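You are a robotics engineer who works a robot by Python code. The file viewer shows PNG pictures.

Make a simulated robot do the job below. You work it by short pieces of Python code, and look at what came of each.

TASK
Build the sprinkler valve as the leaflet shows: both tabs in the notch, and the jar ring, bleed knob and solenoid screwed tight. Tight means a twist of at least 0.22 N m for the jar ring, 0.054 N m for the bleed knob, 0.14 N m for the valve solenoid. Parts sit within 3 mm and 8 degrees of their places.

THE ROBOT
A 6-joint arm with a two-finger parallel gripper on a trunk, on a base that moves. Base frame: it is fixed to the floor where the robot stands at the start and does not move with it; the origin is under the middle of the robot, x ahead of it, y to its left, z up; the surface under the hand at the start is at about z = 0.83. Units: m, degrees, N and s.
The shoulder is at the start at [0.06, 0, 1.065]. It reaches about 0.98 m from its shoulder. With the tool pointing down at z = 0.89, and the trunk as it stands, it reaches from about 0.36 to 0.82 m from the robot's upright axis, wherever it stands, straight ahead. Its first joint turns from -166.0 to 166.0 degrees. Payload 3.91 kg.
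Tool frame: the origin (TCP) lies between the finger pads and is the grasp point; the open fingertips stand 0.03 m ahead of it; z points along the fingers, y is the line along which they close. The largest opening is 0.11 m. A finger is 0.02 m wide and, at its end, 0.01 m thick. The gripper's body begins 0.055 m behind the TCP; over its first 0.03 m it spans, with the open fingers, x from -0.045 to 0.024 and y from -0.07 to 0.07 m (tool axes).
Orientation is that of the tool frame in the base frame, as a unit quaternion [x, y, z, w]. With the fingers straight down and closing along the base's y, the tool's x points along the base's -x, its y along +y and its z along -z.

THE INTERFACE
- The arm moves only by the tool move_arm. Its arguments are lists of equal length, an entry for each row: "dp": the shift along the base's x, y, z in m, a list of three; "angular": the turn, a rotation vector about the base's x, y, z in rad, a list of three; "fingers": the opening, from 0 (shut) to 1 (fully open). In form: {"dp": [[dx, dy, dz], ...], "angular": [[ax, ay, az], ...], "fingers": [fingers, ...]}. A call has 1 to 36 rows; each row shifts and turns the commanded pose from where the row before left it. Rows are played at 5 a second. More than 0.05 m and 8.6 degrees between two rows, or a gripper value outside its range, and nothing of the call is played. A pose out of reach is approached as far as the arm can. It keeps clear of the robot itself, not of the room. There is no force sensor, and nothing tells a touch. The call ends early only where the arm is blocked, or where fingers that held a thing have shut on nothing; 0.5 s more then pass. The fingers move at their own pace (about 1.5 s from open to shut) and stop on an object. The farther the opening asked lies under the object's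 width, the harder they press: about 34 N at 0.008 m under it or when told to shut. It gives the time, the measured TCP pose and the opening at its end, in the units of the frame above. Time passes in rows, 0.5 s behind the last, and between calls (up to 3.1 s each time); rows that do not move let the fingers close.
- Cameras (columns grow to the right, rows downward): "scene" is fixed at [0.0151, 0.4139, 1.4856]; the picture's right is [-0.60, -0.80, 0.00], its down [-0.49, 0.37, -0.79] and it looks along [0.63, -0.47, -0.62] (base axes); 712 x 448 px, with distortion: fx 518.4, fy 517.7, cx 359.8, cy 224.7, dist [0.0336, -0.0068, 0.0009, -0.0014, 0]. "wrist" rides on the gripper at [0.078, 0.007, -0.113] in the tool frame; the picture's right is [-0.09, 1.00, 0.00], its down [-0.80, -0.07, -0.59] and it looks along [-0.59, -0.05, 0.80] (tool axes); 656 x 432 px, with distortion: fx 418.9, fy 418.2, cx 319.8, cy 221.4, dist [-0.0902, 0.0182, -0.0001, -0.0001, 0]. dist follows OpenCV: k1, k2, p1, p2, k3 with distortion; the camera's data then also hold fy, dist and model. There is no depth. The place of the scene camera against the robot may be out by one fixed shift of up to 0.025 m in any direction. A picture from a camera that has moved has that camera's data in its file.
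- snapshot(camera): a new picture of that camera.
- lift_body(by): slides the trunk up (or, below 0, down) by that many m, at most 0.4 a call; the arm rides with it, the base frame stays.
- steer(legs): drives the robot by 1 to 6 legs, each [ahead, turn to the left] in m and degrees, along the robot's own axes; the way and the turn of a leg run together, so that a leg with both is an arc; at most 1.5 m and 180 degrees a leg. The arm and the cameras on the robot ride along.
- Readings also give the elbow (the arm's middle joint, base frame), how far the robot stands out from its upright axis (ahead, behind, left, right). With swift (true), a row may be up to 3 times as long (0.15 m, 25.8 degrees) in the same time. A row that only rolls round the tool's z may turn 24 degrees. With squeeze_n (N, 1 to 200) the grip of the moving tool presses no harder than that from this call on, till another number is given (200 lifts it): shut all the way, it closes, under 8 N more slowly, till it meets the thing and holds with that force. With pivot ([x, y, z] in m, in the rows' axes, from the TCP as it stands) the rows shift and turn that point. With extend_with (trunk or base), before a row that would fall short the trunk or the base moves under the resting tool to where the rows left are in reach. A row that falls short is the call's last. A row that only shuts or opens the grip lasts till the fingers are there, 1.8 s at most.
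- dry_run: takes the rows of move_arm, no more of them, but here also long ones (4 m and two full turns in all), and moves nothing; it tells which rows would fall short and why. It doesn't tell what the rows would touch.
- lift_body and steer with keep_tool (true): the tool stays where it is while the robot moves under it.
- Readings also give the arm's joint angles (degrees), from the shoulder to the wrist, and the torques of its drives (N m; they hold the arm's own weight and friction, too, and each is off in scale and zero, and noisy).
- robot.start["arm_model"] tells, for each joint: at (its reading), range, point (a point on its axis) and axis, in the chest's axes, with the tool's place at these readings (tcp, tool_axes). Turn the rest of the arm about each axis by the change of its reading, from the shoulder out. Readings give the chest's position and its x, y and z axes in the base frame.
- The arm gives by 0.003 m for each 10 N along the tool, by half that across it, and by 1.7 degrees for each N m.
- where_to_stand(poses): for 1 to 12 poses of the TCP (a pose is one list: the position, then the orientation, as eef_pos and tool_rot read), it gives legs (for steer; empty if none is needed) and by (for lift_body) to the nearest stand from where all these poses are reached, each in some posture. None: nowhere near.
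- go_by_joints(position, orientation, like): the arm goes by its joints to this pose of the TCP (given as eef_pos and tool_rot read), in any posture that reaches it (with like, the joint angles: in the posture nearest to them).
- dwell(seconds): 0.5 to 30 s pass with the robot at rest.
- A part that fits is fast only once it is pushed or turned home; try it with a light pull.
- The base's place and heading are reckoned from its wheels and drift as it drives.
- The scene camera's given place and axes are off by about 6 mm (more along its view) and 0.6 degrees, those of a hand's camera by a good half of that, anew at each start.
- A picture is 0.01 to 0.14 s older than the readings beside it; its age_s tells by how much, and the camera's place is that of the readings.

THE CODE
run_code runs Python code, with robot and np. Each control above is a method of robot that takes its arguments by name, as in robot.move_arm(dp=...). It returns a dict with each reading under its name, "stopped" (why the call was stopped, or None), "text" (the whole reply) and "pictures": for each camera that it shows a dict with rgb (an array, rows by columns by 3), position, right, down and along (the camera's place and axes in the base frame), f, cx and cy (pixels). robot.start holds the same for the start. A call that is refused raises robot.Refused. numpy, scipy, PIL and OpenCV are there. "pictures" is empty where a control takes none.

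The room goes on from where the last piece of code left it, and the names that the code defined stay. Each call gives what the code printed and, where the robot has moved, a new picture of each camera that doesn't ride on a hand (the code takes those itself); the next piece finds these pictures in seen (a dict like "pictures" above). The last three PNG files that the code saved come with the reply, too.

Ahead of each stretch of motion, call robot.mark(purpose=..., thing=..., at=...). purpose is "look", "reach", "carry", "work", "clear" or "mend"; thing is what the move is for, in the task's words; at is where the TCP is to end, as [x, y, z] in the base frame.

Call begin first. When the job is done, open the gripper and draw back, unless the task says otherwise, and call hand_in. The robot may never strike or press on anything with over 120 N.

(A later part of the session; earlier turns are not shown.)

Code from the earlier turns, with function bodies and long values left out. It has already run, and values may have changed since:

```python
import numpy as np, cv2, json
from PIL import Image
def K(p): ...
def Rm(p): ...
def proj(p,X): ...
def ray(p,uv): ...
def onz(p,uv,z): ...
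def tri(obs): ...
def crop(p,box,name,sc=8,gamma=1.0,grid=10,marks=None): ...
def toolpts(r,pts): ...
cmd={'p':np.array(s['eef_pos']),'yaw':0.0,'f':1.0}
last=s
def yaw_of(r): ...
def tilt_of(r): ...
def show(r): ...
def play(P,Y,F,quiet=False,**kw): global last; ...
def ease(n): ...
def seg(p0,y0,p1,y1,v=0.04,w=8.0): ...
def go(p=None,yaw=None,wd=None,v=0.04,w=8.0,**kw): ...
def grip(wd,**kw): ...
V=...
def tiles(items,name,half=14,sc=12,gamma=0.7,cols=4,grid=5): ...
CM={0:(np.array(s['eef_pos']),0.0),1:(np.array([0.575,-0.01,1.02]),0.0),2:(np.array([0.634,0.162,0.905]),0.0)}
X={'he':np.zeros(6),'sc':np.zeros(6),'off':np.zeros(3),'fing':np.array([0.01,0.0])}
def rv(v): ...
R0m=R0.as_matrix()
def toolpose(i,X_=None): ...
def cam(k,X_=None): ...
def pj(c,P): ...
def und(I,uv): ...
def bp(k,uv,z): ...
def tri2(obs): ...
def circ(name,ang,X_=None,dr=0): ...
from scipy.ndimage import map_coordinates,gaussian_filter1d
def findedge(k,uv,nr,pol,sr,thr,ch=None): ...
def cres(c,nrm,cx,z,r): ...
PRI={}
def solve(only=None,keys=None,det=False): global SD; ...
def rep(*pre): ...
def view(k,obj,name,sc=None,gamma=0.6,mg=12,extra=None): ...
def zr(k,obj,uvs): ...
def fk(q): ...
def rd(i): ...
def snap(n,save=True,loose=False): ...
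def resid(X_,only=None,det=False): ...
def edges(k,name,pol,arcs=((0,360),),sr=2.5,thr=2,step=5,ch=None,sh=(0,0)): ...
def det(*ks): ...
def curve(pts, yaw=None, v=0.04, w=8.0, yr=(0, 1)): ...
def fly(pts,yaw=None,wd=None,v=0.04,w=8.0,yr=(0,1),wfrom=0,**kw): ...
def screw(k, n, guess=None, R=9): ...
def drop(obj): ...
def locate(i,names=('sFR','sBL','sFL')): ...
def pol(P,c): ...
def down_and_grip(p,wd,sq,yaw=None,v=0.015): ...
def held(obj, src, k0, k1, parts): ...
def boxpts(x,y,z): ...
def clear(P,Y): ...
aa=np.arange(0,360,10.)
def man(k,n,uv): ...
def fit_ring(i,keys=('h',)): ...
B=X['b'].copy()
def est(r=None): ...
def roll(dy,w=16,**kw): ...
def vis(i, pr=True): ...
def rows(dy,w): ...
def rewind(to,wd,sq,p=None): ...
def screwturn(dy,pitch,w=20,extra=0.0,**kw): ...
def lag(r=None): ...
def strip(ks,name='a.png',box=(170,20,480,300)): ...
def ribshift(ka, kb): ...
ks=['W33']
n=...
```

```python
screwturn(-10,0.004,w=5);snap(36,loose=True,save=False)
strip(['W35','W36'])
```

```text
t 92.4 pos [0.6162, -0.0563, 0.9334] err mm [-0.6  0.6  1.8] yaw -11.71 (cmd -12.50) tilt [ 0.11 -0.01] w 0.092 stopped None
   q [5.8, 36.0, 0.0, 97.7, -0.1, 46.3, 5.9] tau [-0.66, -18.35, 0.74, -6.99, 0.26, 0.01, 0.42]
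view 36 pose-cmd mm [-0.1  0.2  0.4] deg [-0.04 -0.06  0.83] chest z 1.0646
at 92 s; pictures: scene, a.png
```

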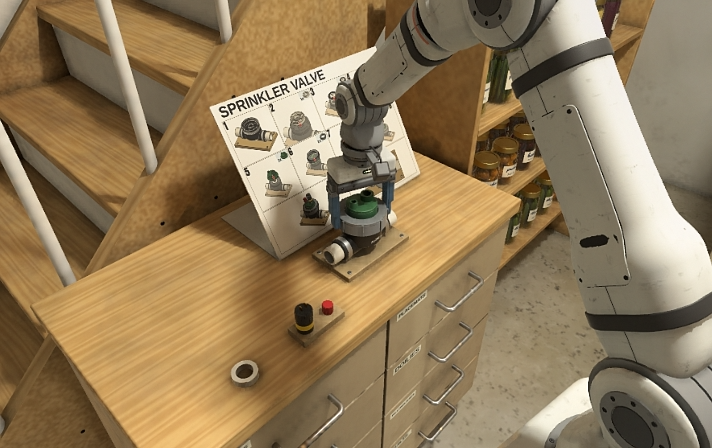

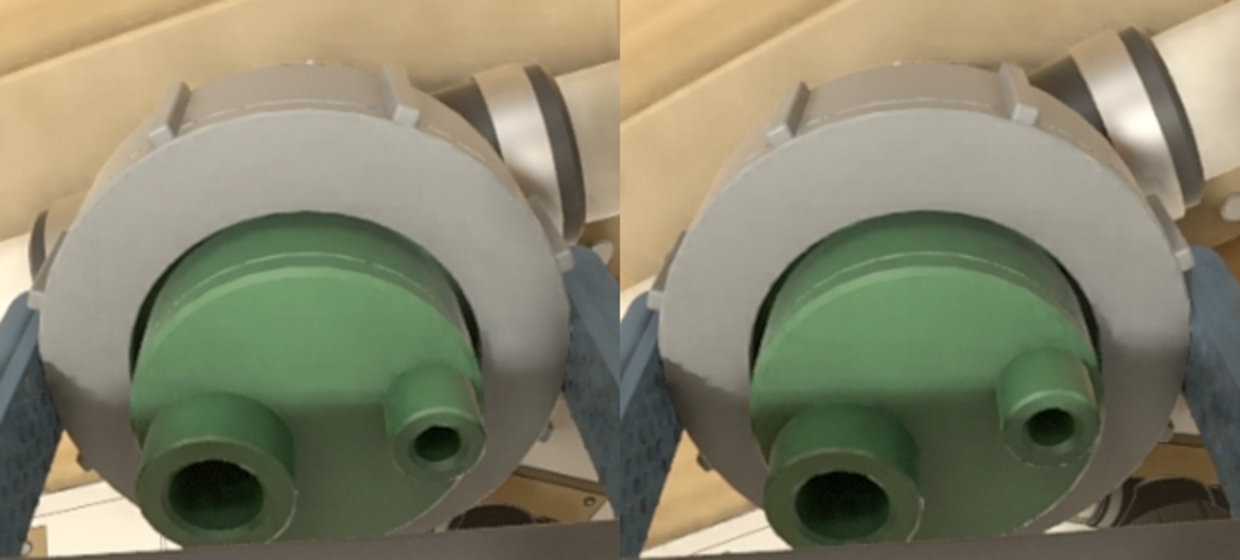

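```python
KT=X['knobtop'];print(KT)
ST,e=tri2({'S0':(303.2,309),'W0':(628.3,64.7)});print(ST,e)
X['k']=KT[:2].copy();X['k.t']=np.array([KT[2],.0085]);X['k.b']=np.array([.842,.0085])
PRI['k.t']=(X['k.t'].copy(),np.array([.002,.001]));PRI['k.b']=(X['k.b'].copy(),np.array([.003,.0005]))
RE=(1,-1.3,0)
for it in range(3):
    for k in('W26','W28','W32'):
        edges(k,'k.t',-1,arcs=((70,230),),ch=RE,sr=3,step=8);edges(k,'k.b',-1,arcs=((-110,50),),ch=RE,sr=3,step=8)
    edges('W0','k.t',-1,arcs=((-20,140),),ch=RE,sr=2,step=8);edges('W0','k.b',-1,arcs=((160,320),),ch=RE,sr=2,step=8)
    edges('S36','k.t',-1,arcs=((-110,45),),ch=RE,sr=1.5,step=15);edges('S36','k.b',-1,arcs=((70,225),),ch=RE,sr=1.5,step=15)
    solve(only=['k'])
rep('k');view('W32','k','a.png');view('S36','k','b.png',mg=35)
```

```text
[0.5104 0.0925 0.8594]
[0.5018 0.1415 0.8864] [-0. -0. -0. -0.]
k [511.1   92.26] +- [0.06 0.05]
k.t [858.23   8.84] +- [0.14 0.1 ]
k.b [841.25   8.57] +- [0.15 0.09]
at 92 s; pictures: a.png, b.png
```

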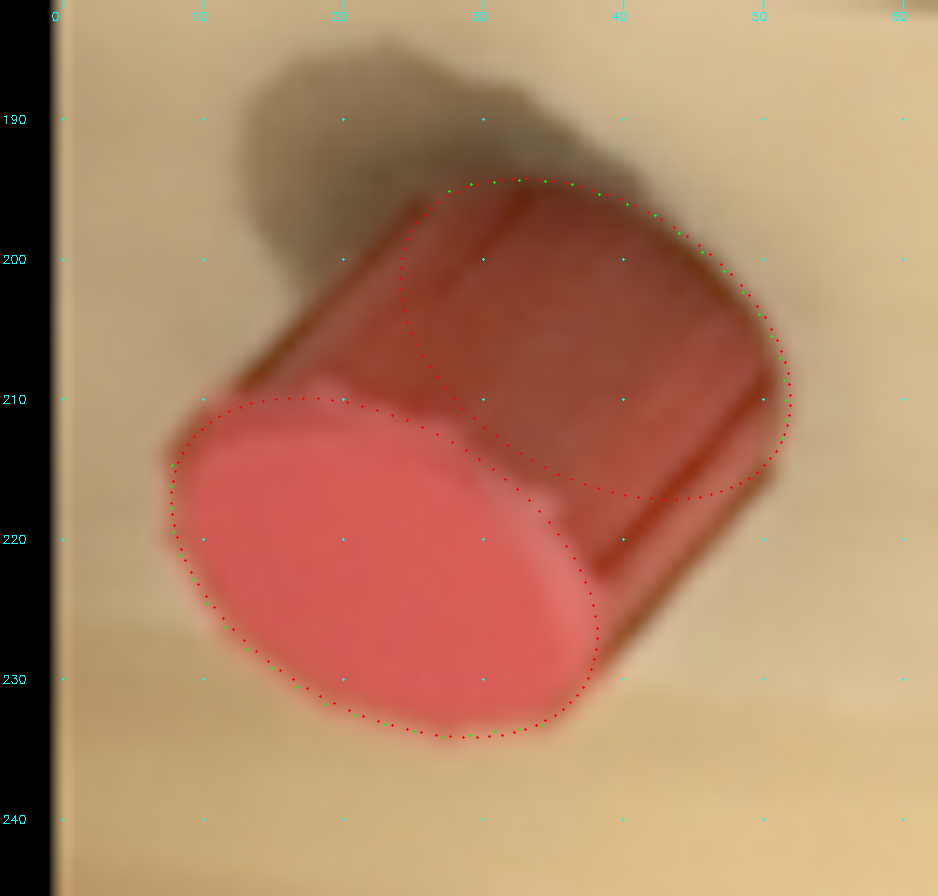

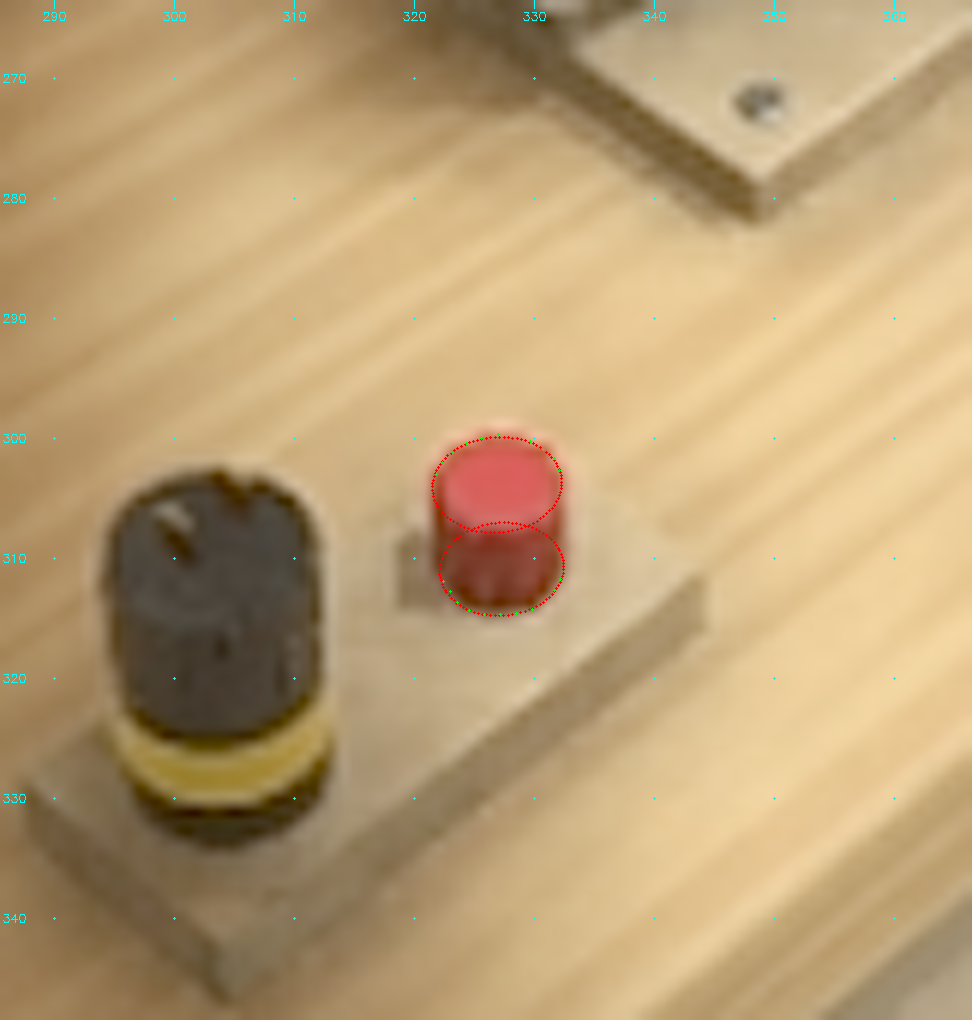

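```python
robot.mark(purpose="clear",thing="jar ring",at=[B[0],B[1],1.0])
grip(0.11,squeeze_n=15)
kx,ky=X['k']
pts=[[B[0],B[1],0.98],[B[0],B[1],1.015],[kx,ky,1.0],[kx,ky,0.93],[kx,ky,0.874]]
P,Y=curve(pts,85,0.035,8.5,yr=(0.05,0.95));print(len(P),np.c_[P,Y])
F=[1 if (np.linalg.norm(p[:2]-B)<0.005 and p[2]<0.99) else 0.036/.11 for p in P];print(np.round(F,2))
robot.mark(purpose="reach",thing="bleed knob",at=[kx,ky,0.874])
play(P,Y,F)
snap(37)
view('W37','k','a.png',mg=50);crop(V['S37'],(325,175,400,245),'c.png',11,0.5)
```

```text
t 93.6 pos [0.6157, -0.0569, 0.9325] err mm [-1.1 -0.   0.9] yaw -12.29 (cmd -12.50) tilt [ 0.11 -0.01] w 0.1102 stopped None
   q [5.8, 36.0, 0.0, 97.7, -0.1, 46.3, 6.4] tau [-0.74, -18.95, 0.08, -6.51, 0.02, 0.06, 0.11]
16 [[  0.6168  -0.0569   0.9362 -12.5   ]
 [  0.6168  -0.0569   0.9502 -12.3611]
 [  0.6168  -0.0569   0.9733  -5.4167]
 [  0.6162  -0.056    1.001    2.9167]
 [  0.6012  -0.0349   1.0091  11.25  ]
 [  0.5851  -0.0122   1.0096  19.5833]
 [  0.5691   0.0105   1.0082  27.9167]
 [  0.5531   0.033    1.0055  36.25  ]
 [  0.5372   0.0554   1.0006  44.5833]
 [  0.5221   0.0767   0.9912  52.9167]
 [  0.5116   0.0916   0.9713  61.25  ]
 [  0.5111   0.0923   0.9436  69.5833]
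 [  0.5111   0.0923   0.9157  77.9167]
 [  0.5111   0.0923   0.8925  84.8611]
 [  0.5111   0.0923   0.8786  85.    ]
 [  0.5111   0.0923   0.874   85.    ]]
[1.   1.   1.   0.33 0.33 0.33 0.33 0.33 0.33 0.33 0.33 0.33 0.33 0.33 0.33 0.33]
t 97.3 pos [0.5099, 0.0908, 0.874] err mm [-1.2 -1.5  0. ] yaw 85.13 (cmd 85.00) tilt [0. 0.] w 0.0499 stopped None
   q [-11.5, 32.2, 0.0, 118.5, 0.1, 29.4, -73.7] tau [-1.23, -16.78, 0.75, -5.31, -0.11, 0.08, 0.05]
view 37 pose-cmd mm [-0.9 -0.7 -1.3] deg [0.01 0.05 0.12] chest z 1.0646
at 97 s; pictures: scene, w.png, a.png, c.png
```

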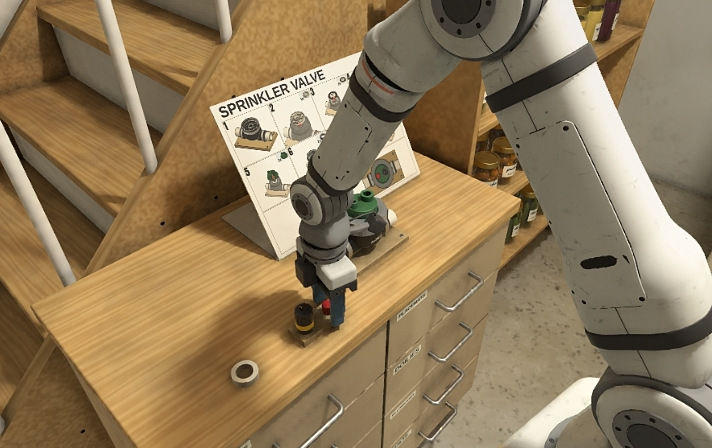

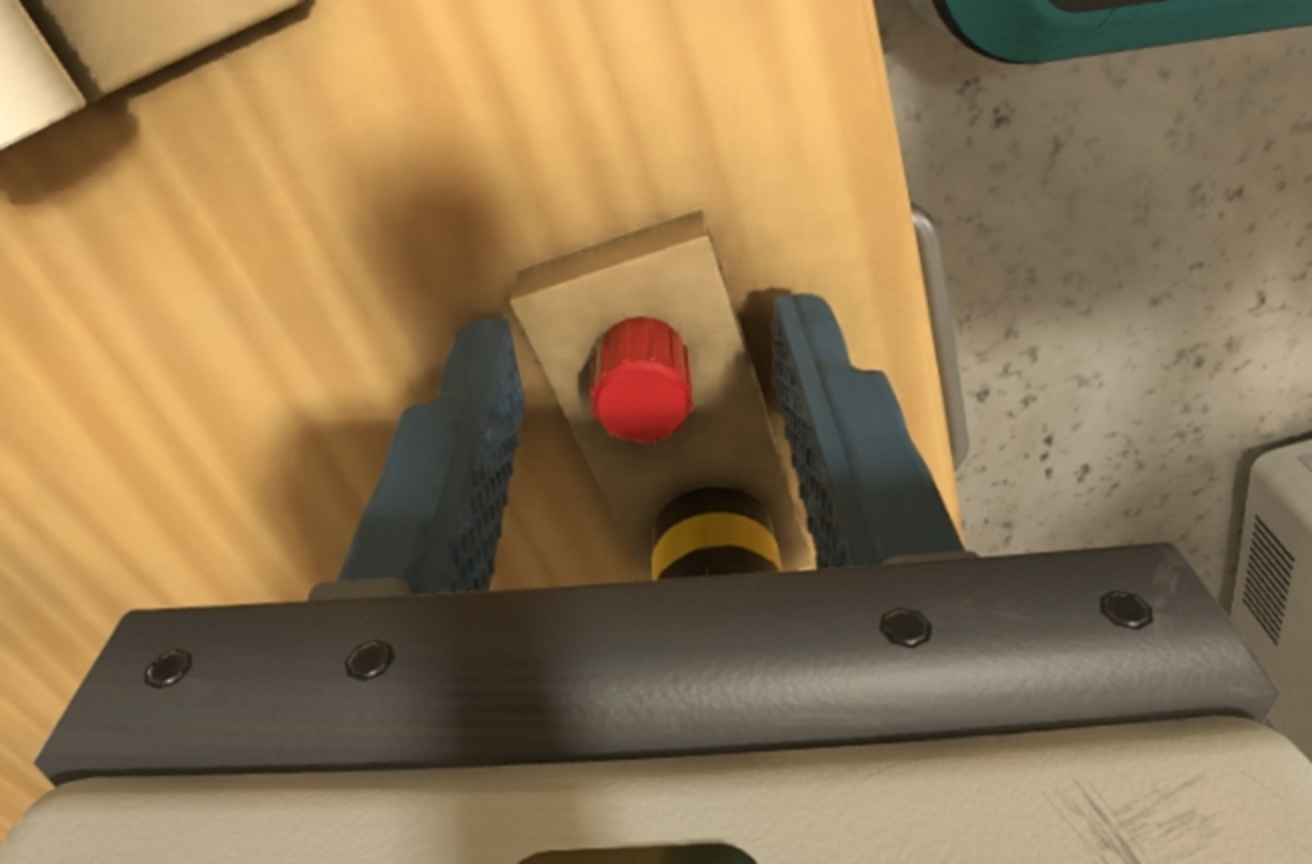

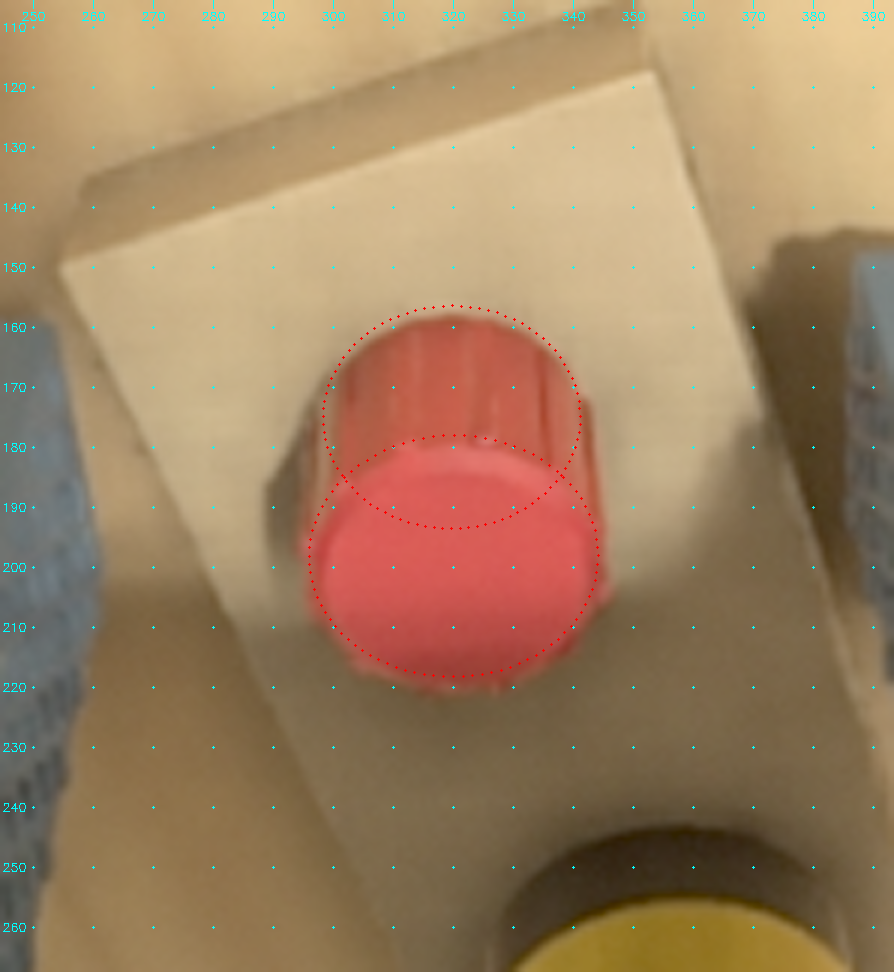

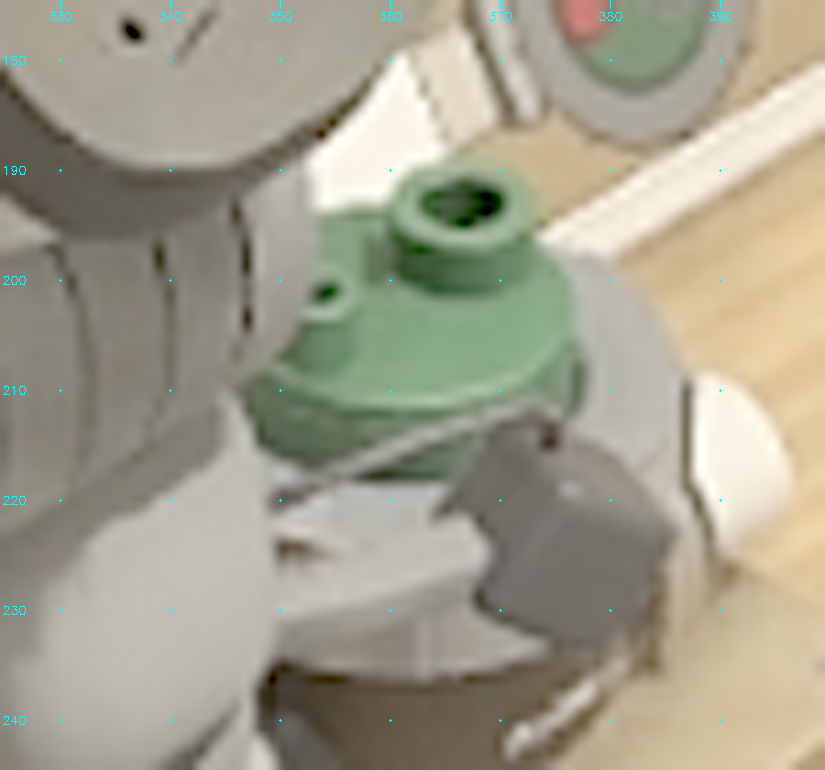

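```python
g=cmd['p']+[0.0007,0.0012,0.0008]
play([g,g],[85,85],[0.03/.11,0],squeeze_n=15)
snap(38,loose=True)
def fit_knob(i,dz=None):
    k='W%d'%i;p,R=toolpose(i);y=CM[i][1];drop('hk')
    zt=p[2]-dz
    X['hk']=(p+R@[0,0,.025])[:2];X['hk.t']=np.array([zt,X['k.t'][1]]);X['hk.b']=np.array([zt-0.017,X['k.b'][1]])
    for it in range(3):
        edges(k,'hk.t',-1,arcs=((y-60,y+61),),ch=RE,sr=4,step=6);edges(k,'hk.b',-1,arcs=((y+120,y+241),),ch=RE,sr=4,step=6);solve(keys=['hk'],only=['hk'])
    ih=R.T@(np.r_[X['hk'],zt-.008]-p);print('knob in hand',np.round(ih*1e3,2),resid(X,['hk'],True));return ih
KDZ=toolpose(38)[0][2]-X['k.t'][0];print(KDZ)
ihk=fit_knob(38,KDZ);view('W38','hk','a.png',mg=40)
```

```text
t 99.4 pos [0.5111, 0.0932, 0.8761] err mm [-0.7 -0.3  1.3] yaw 85.13 (cmd 85.00) tilt [-0.16  0.01] w 0.0166 stopped None
   q [-11.7, 32.1, 0.0, 118.1, 0.0, 29.9, -73.4] tau [-1.27, -16.15, 0.21, -4.41, 0.01, -0.02, 0.09]
view 38 pose-cmd mm [-0.3  0.3  0.1] deg [-0.01  0.13  0.11] chest z 1.0645
0.01663092840403735
knob in hand [ 0.8  -0.05 24.63] {('hk.t', 'W38'): (21, 0.19, 0.49), ('hk.b', 'W38'): (21, 0.2, 0.2)}
at 99 s; pictures: scene, w.png, a.png
```

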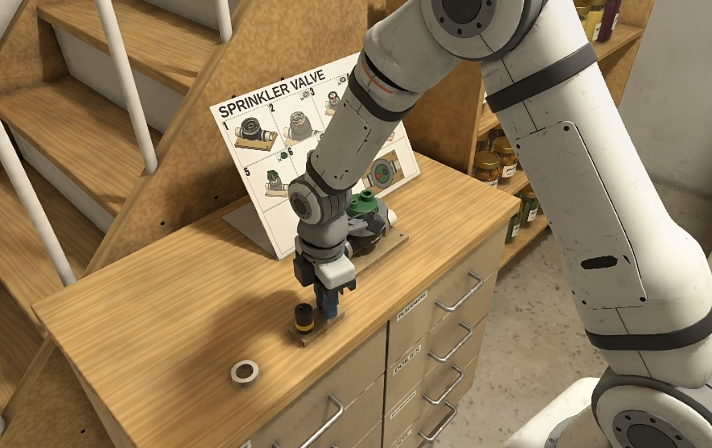

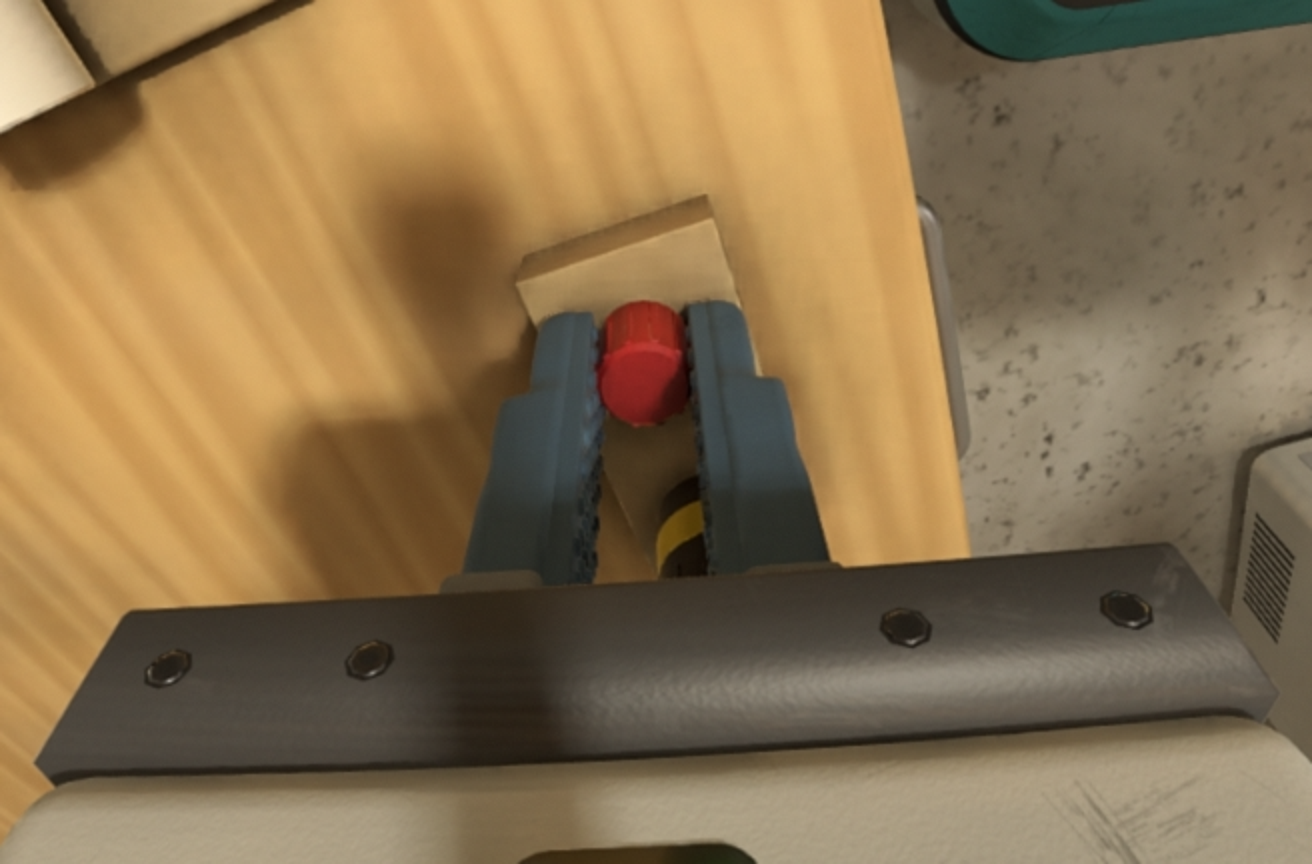

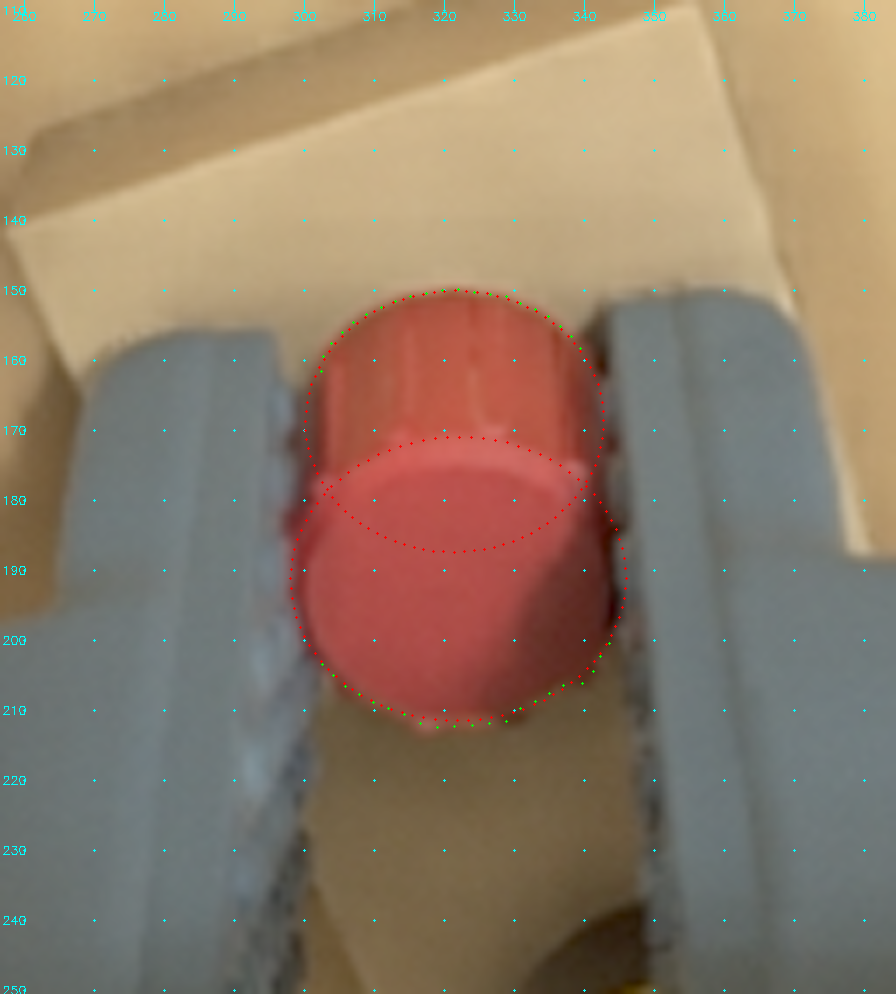

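```python
def tcp_for(axis,ih,yaw): return np.array(axis)-(rv([0,0,np.radians(yaw)])@R0m@ih)[:2]
YK=160
t=tcp_for(X['ps'],ihk,YK)
pts=[[g[0],g[1],0.93],[g[0],g[1],1.02],[t[0],t[1],1.045],[t[0],t[1],1.003]]
P,Y=curve(pts,YK,0.035,8.5,yr=(0.08,0.95));print(len(P),clear(P,Y),P[-5:])
robot.mark(purpose="carry",thing="bleed knob",at=[t[0],t[1],0.992])
play(P,Y,[0]*len(P))
snap(39);locate(39,('sFR','sBL'));solve(keys=['e39'])
ihk=fit_knob(39,KDZ)
view('W39','hk','a.png',mg=60,extra=np.vstack([circ(n,aa) for n in('pb.o','pb.i','ps.i')]))
crop(V['S39'],(330,170,385,220),'c.png',16,0.6,marks=[pj(cam('S39'),circ('hk.b',aa)),pj(cam('S39'),circ('ps.i',aa))])
```

```text
14 0.09314250154931729 [[ 0.5803  0.0048  1.0353]
 [ 0.5974 -0.0174  1.0327]
 [ 0.6095 -0.0329  1.0207]
 [ 0.6125 -0.0369  1.0077]
 [ 0.6127 -0.0371  1.003 ]]
t 102.6 pos [0.6121, -0.0387, 1.0049] err mm [-0.6 -1.6  1.9] yaw 160.08 (cmd 160.00) tilt [-0.04 -0.23] w 0.0166 stopped None
   q [3.9, 29.4, 0.0, 96.2, -0.3, 54.5, -163.8] tau [-0.61, -17.9, 0.46, -7.12, -0.04, -0.04, 0.08]
view 39 pose-cmd mm [-1.4 -1.2  0.7] deg [-0.23  0.07  0.07] chest z 1.0646
knob in hand [ 0.95 -0.12 24.63] {('hk.t', 'W39'): (21, 0.54, 0.46), ('hk.b', 'W39'): (21, 0.38, 0.3)}
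at 103 s; pictures: scene, b.png, a.png, c.png
```

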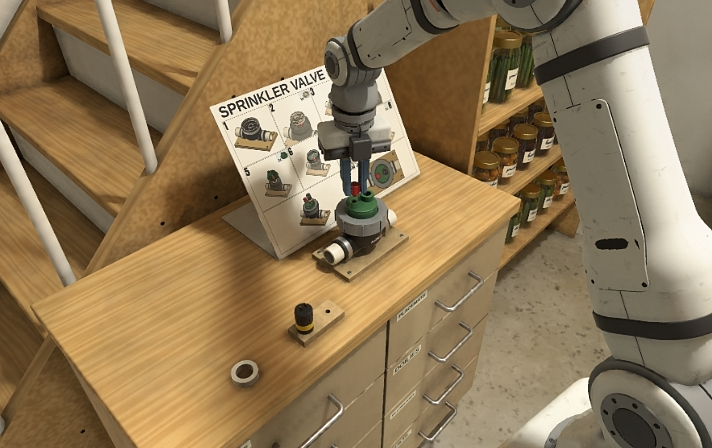

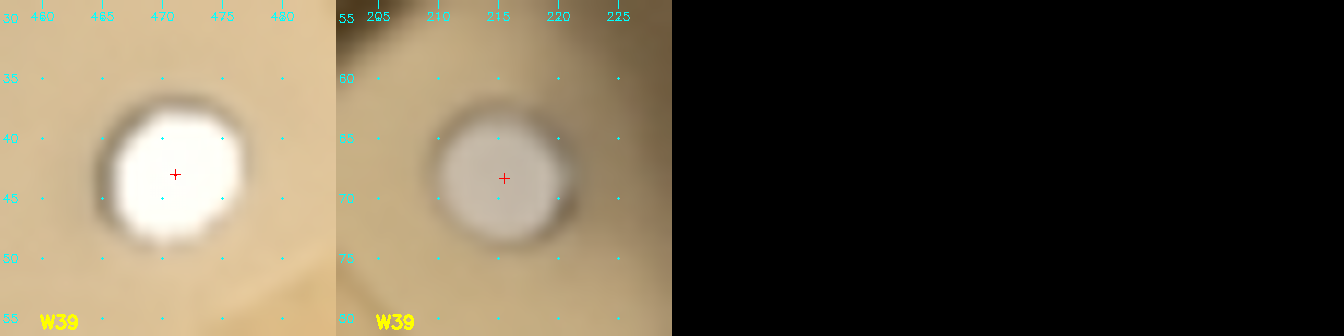

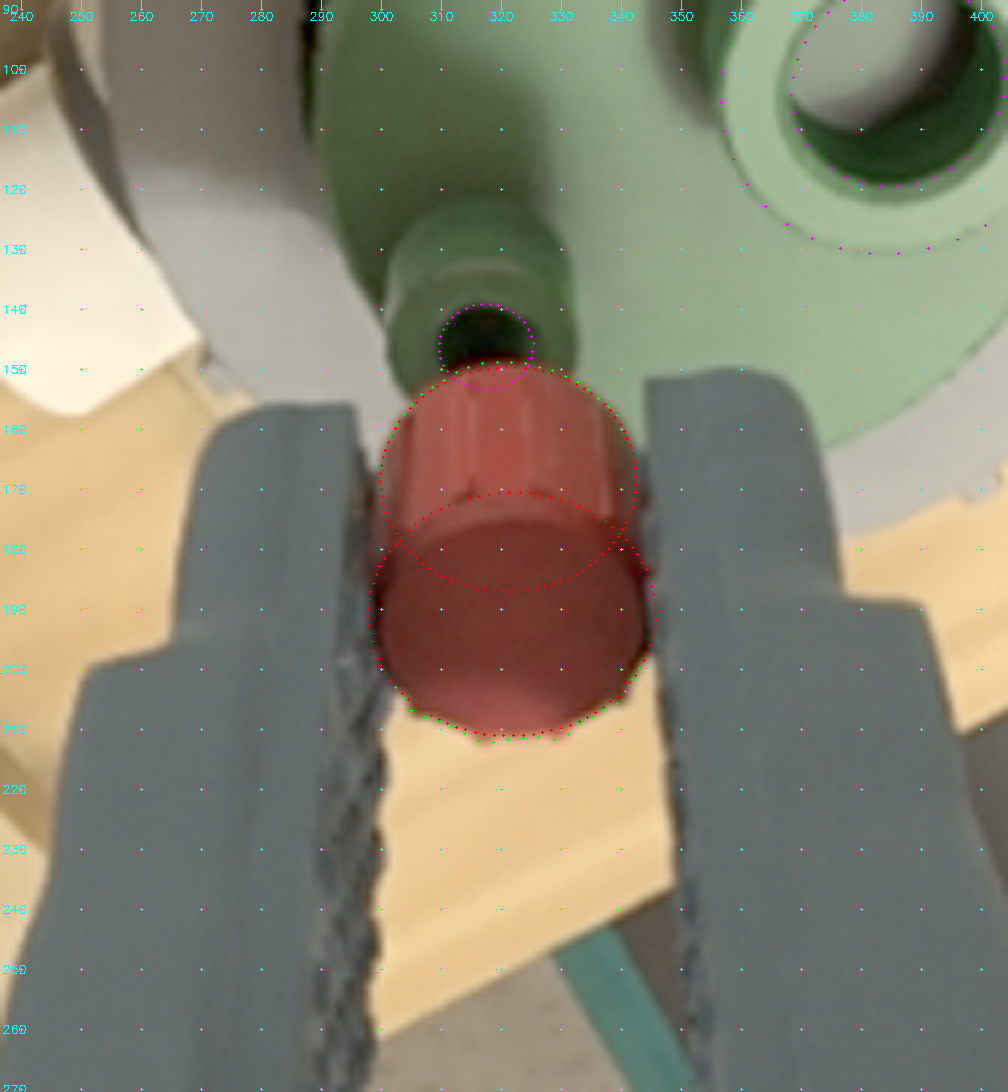

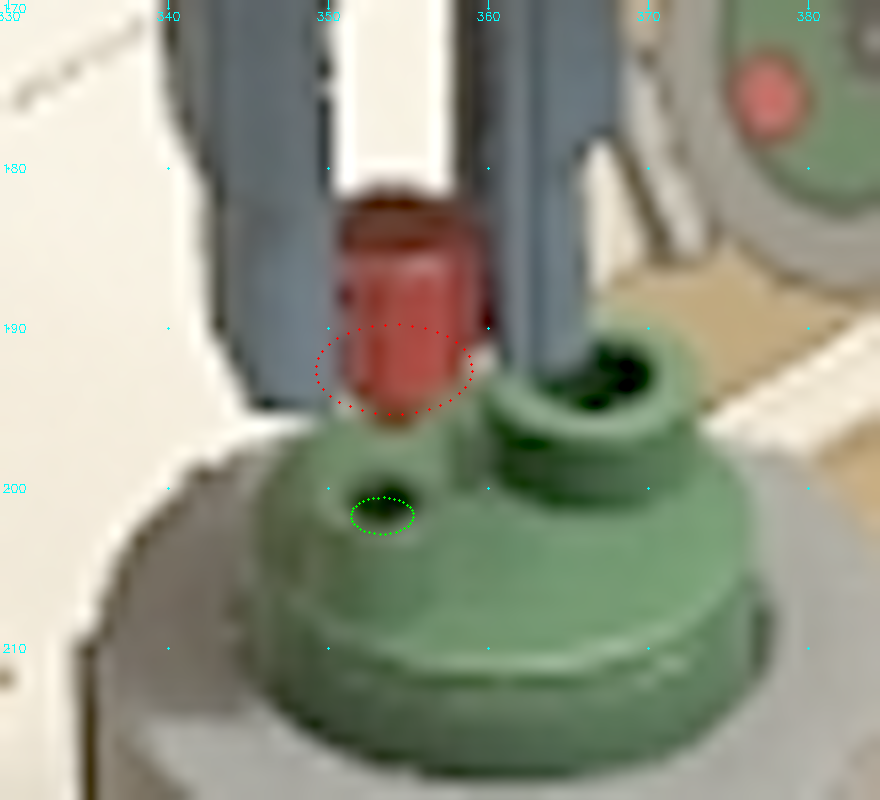

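```python
def vis2(i,names=('pb.i',)):
    k='W%d'%i
    for it in range(2):
        for n in names: edges(k,n,1,sr=2,thr=0.7,ch=(0,1,0))
        solve(keys=['e%d'%i])
vis2(39);ihk=fit_knob(39,KDZ);off=X['hk']-X['ps'];print('offset',off*1e3,X['e39']*1e3)
t=cmd['p'][:2]-0.5*off
play([np.r_[t,z] for z in(1.001,0.998,0.995,0.9925,0.9905)],[YK]*5,[0]*5)
snap(40,loose=True);locate(40,('sFR','sBL'));solve(keys=['e40']);vis2(40)
ihk=fit_knob(40,KDZ);print('offset',(X['hk']-X['ps'])*1e3,X['e40']*1e3,X['hk.b'])
view('W40','hk','a.png',mg=60,extra=np.vstack([circ(n,aa) for n in('pb.o','pb.i','ps.i')]))
crop(V['S40'],(330,170,385,220),'c.png',16,0.6)
```

```text
knob in hand [ 0.95 -0.12 24.63] {('hk.t', 'W39'): (21, 0.54, 0.46), ('hk.b', 'W39'): (21, 0.39, 0.3)}
offset [-1.426  -0.9494] [-1.5873 -0.8862 -0.4661 -3.283   0.0805 -0.3067]
t 103.9 pos [0.6118, -0.0371, 0.9917] err mm [-1.6 -0.5  1.2] yaw 160.08 (cmd 160.00) tilt [-0.04 -0.23] w 0.0166 stopped None
   q [3.8, 30.6, 0.0, 96.5, -0.3, 53.0, -163.6] tau [-0.69, -18.02, 0.51, -6.96, 0.05, -0.08, 0.05]
view 40 pose-cmd mm [-0.7 -0.5  0.1] deg [-0.23  0.07  0.03] chest z 1.0646
knob in hand [ 0.92 -0.12 24.63] {('hk.t', 'W40'): (21, 0.52, 0.46), ('hk.b', 'W40'): (21, 0.47, 0.18)}
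offset [ 0.1658 -0.2221] [-0.7037 -0.6395 -0.2226 -3.6    -1.0415 -0.6217] [0.9566 0.0086]
at 104 s; pictures: scene, b.png, a.png, c.png
```

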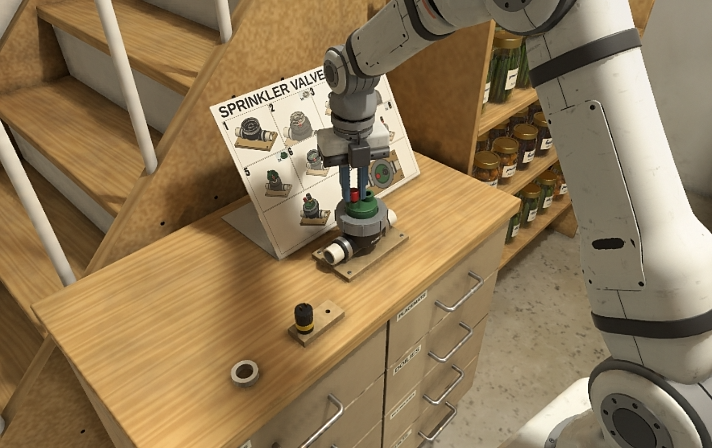

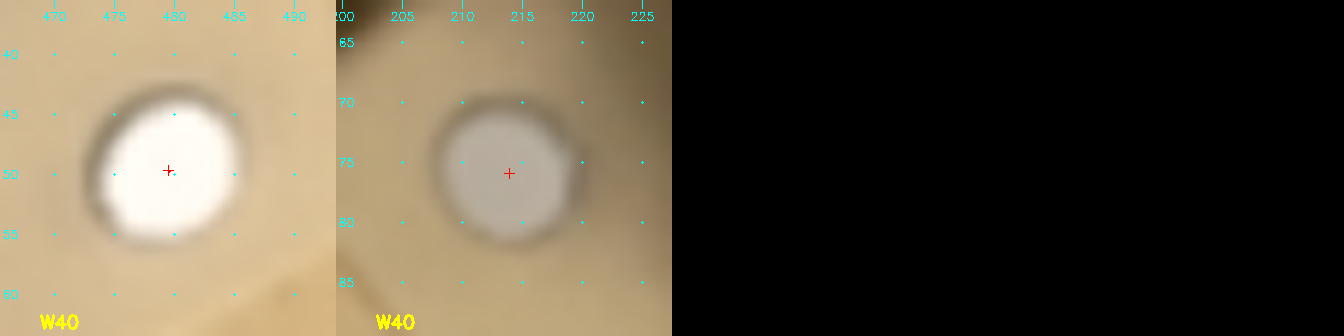

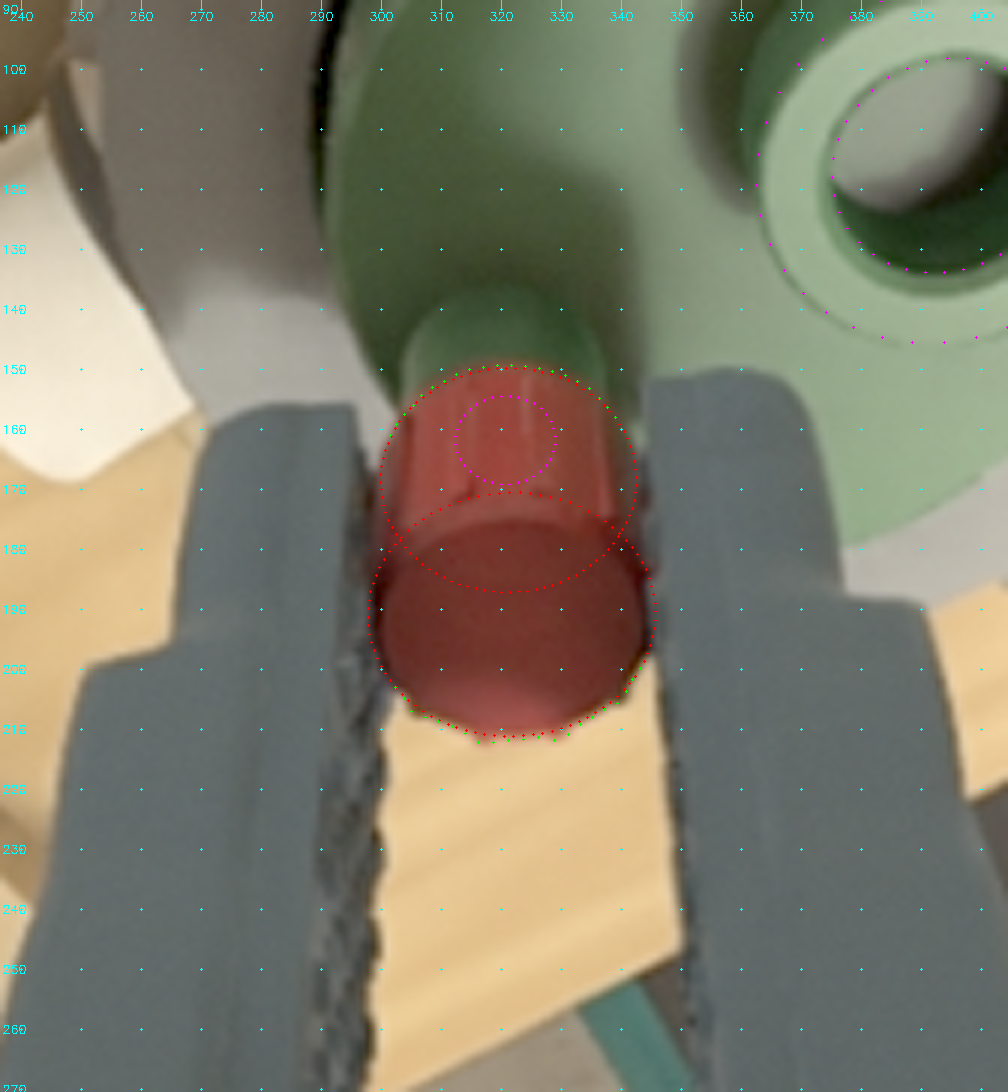

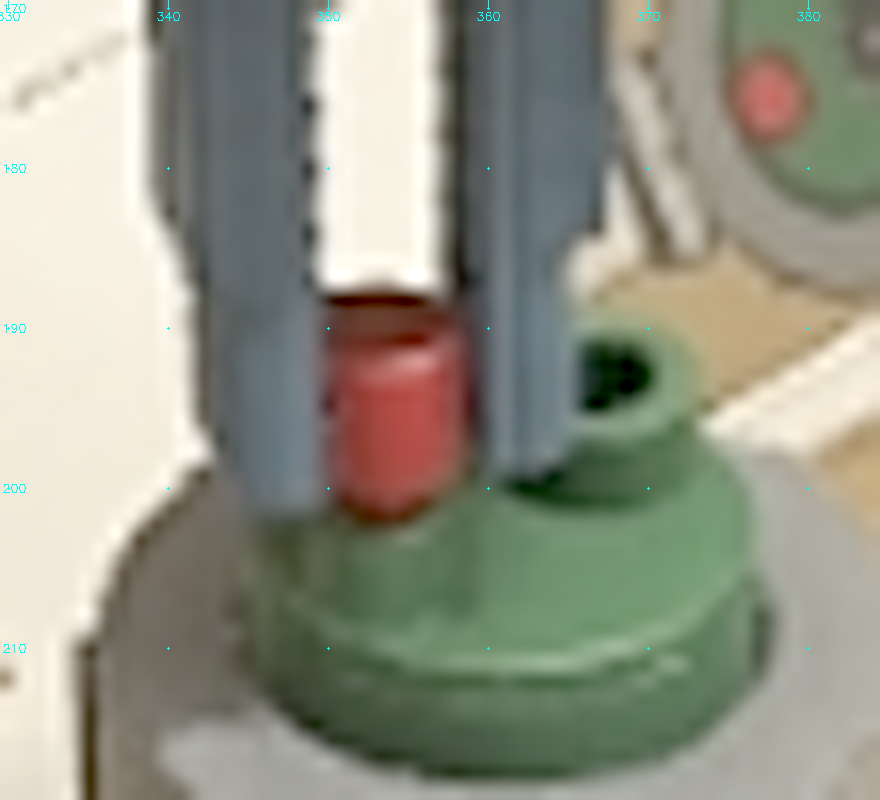

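```python
play([np.r_[t,0.989],np.r_[t,0.9875]],[YK]*2,[0]*2)
snap(41,loose=True);locate(41,('sFR','sBL'));solve(keys=['e41']);vis2(41)
ihk2=fit_knob(41,KDZ);print('offset',(X['hk']-X['ps'])*1e3,X['e41']*1e3,X['hk.b'])
```

```text
t 104.5 pos [0.6125, -0.0368, 0.9894] err mm [-0.9 -0.2  1.9] yaw 160.08 (cmd 160.00) tilt [-0.04 -0.23] w 0.0166 stopped None
   q [3.8, 30.8, 0.0, 96.7, -0.3, 52.6, -163.6] tau [-0.76, -18.27, 0.25, -7.39, 0.04, 0.03, 0.05]
view 41 pose-cmd mm [-0.7 -0.6  0.2] deg [-0.23  0.07  0.03] chest z 1.0645
knob in hand [ 0.89 -0.14 24.63] {('hk.t', 'W41'): (21, 0.47, 0.47), ('hk.b', 'W41'): (21, 0.4, 0.17)}
offset [0.5209 0.282 ] [-0.3341 -0.1221  0.364  -5.0744 -1.1077 -0.3942] [0.9542 0.0086]
at 105 s; pictures: scene, w.png, b.png
```

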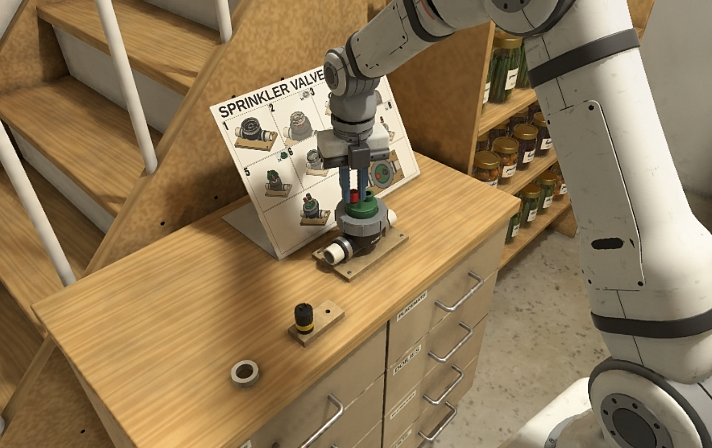

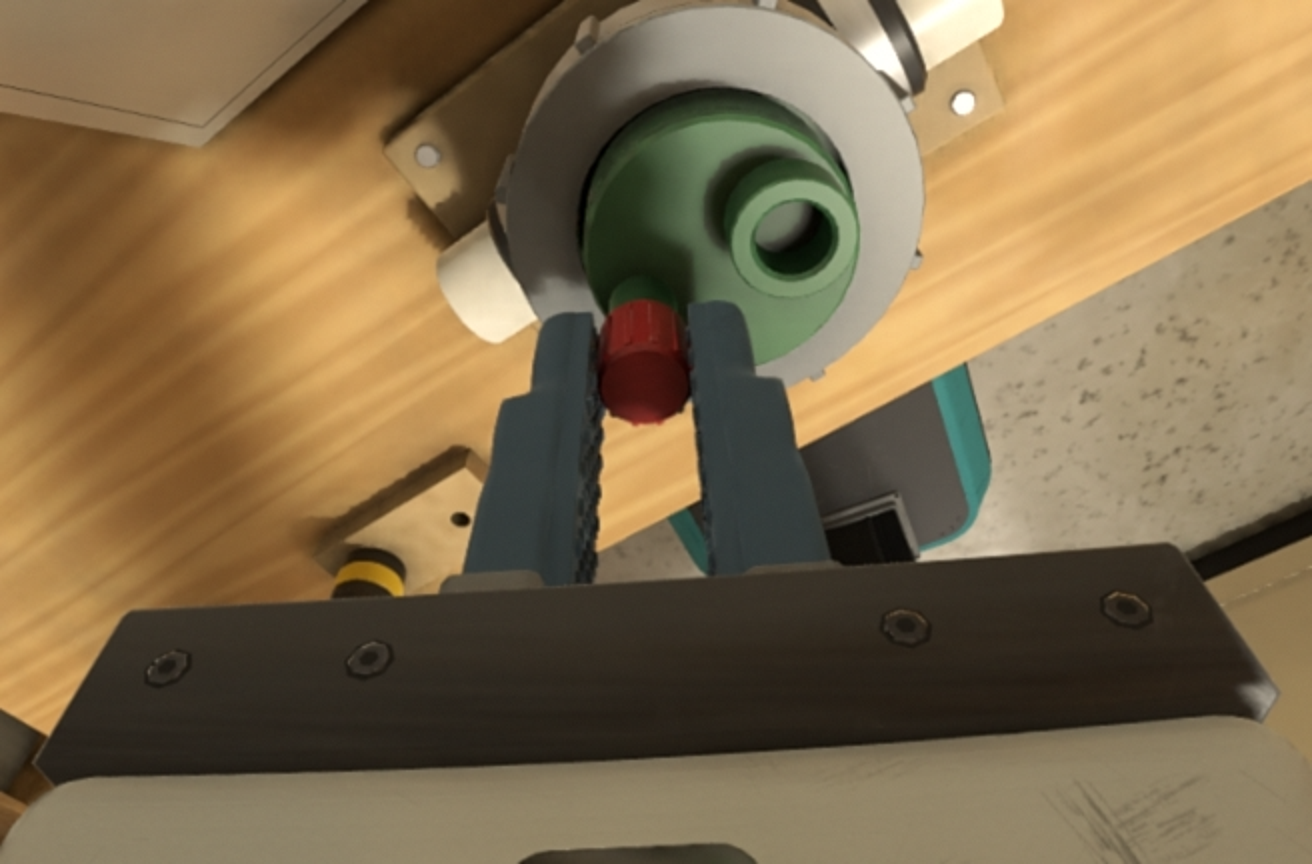

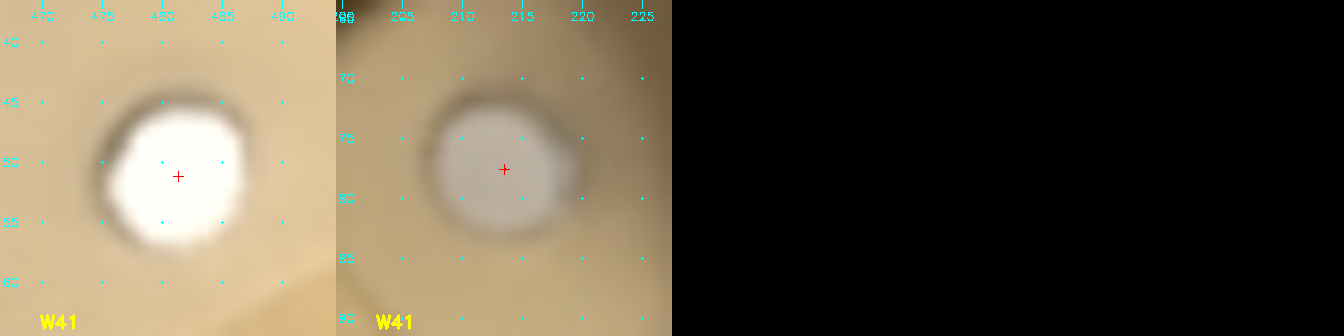

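```python
t=t-[0.0004,0.0002]
play([np.r_[t,0.986],np.r_[t,0.985]],[YK]*2,[0]*2)
snap(42,loose=True,save=False);locate(42,('sFR','sBL'));solve(keys=['e42']);vis2(42)
ihk2=fit_knob(42,KDZ);print('offset',(X['hk']-X['ps'])*1e3,X['e42']*1e3,X['hk.b'])
crop(V['S42'],(330,170,385,220),'b.png',16,0.6)
```

```text
t 105.0 pos [0.6124, -0.0367, 0.9894] err mm [-0.6  0.1  4.4] yaw 160.08 (cmd 160.00) tilt [ 0.07 -0.25] w 0.0166 stopped None
   q [3.7, 30.8, 0.0, 96.7, -0.3, 52.4, -163.6] tau [-1.9, -15.61, 0.75, -4.8, 0.14, 0.14, 0.05]
view 42 pose-cmd mm [0.1 0.1 2.8] deg [-0.24 -0.08  0.08] chest z 1.0647
knob in hand [ 0.92 -0.11 24.63] {('hk.t', 'W42'): (21, 0.48, 0.49), ('hk.b', 'W42'): (21, 0.38, 0.11)}
offset [0.5986 0.2413] [ 0.0911  0.0737  2.9892 -5.0629 -2.7323 -0.0259] [0.9544 0.0086]
at 105 s; pictures: scene, b.png
```

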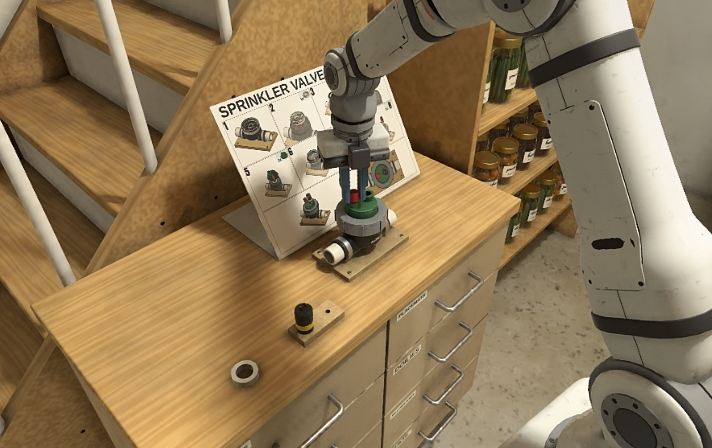

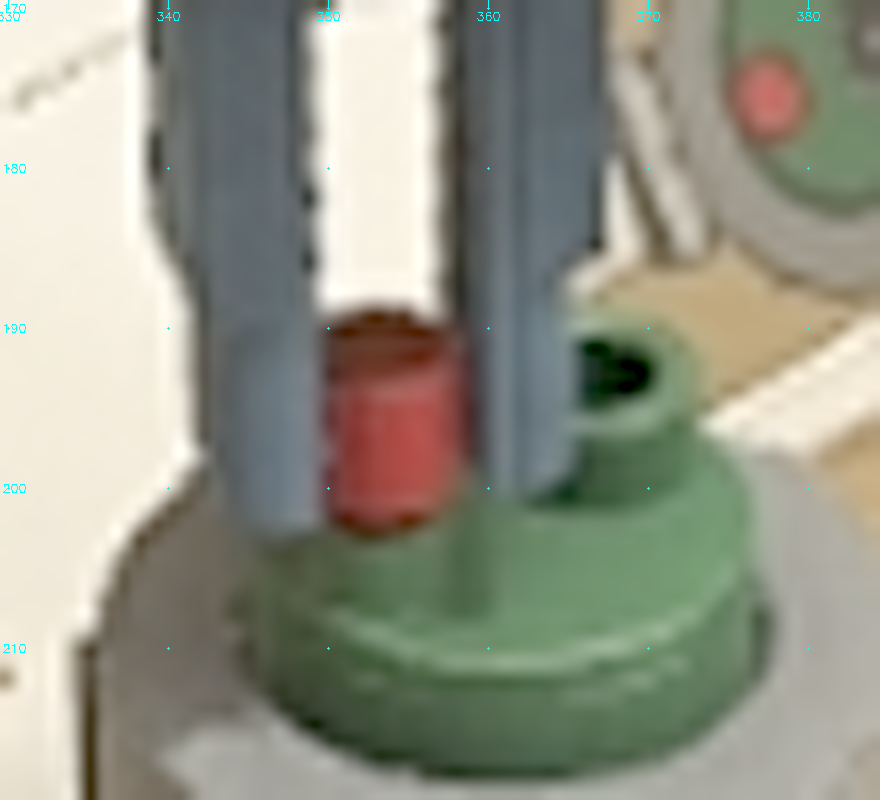

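```python
def axturn(dy,axis,ih,dz=0.0,w=20,**kw):
    e=rows(dy,w);Y=cmd['yaw']+dy*e
    d0=cmd['p'][:2]-tcp_for(axis,ih,cmd['yaw'])
    P=[np.r_[tcp_for(axis,ih,y)+d0*(1-a),cmd['p'][2]+dz*a] for y,a in zip(Y,e)]
    try: return play(P,Y,[cmd['f']]*len(e),**kw)
    except robot.Refused as ex:
        print('refused:',ex);return play(P,Y,[cmd['f']]*len(e),swift=True,**kw)
KA=X['ps']+[0.0002,0.0001]
robot.mark(purpose="work",thing="bleed knob",at=[KA[0],KA[1],0.985])
axturn(-180,KA,ihk)
snap(43,loose=True);locate(43,('sFR','sBL'));solve(keys=['e43'])
ihk2=fit_knob(43,KDZ);print('offset',(X['hk']-X['ps'])*1e3,X['e43']*1e3,X['hk.b'])
crop(V['S43'],(330,170,385,220),'c.png',16,0.6)
```

```text
t 107.4 pos [0.6146, -0.0371, 0.9895] err mm [0.  0.3 4.5] yaw -20.04 (cmd -20.00) tilt [ 0.23 -0.04] w 0.0166 stopped None
   q [3.9, 31.0, 0.0, 96.5, -0.1, 52.4, 16.2] tau [-1.86, -15.43, 0.48, -4.78, 0.39, 0.35, -0.02]
view 43 pose-cmd mm [ 0.  -0.2  2.4] deg [-0.06 -0.16 -0.04] chest z 1.0646
knob in hand [ 0.99 -0.19 24.63] {('hk.t', 'W43'): (21, 0.1, 0.59), ('hk.b', 'W43'): (21, 0.06, 0.3)}
offset [ 0.6346 -0.2778] [ 0.4462 -0.2997  2.5412 -1.4828 -3.2866  0.3269] [0.9539 0.0086]
at 107 s; pictures: scene, w.png, b.png, c.png
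```

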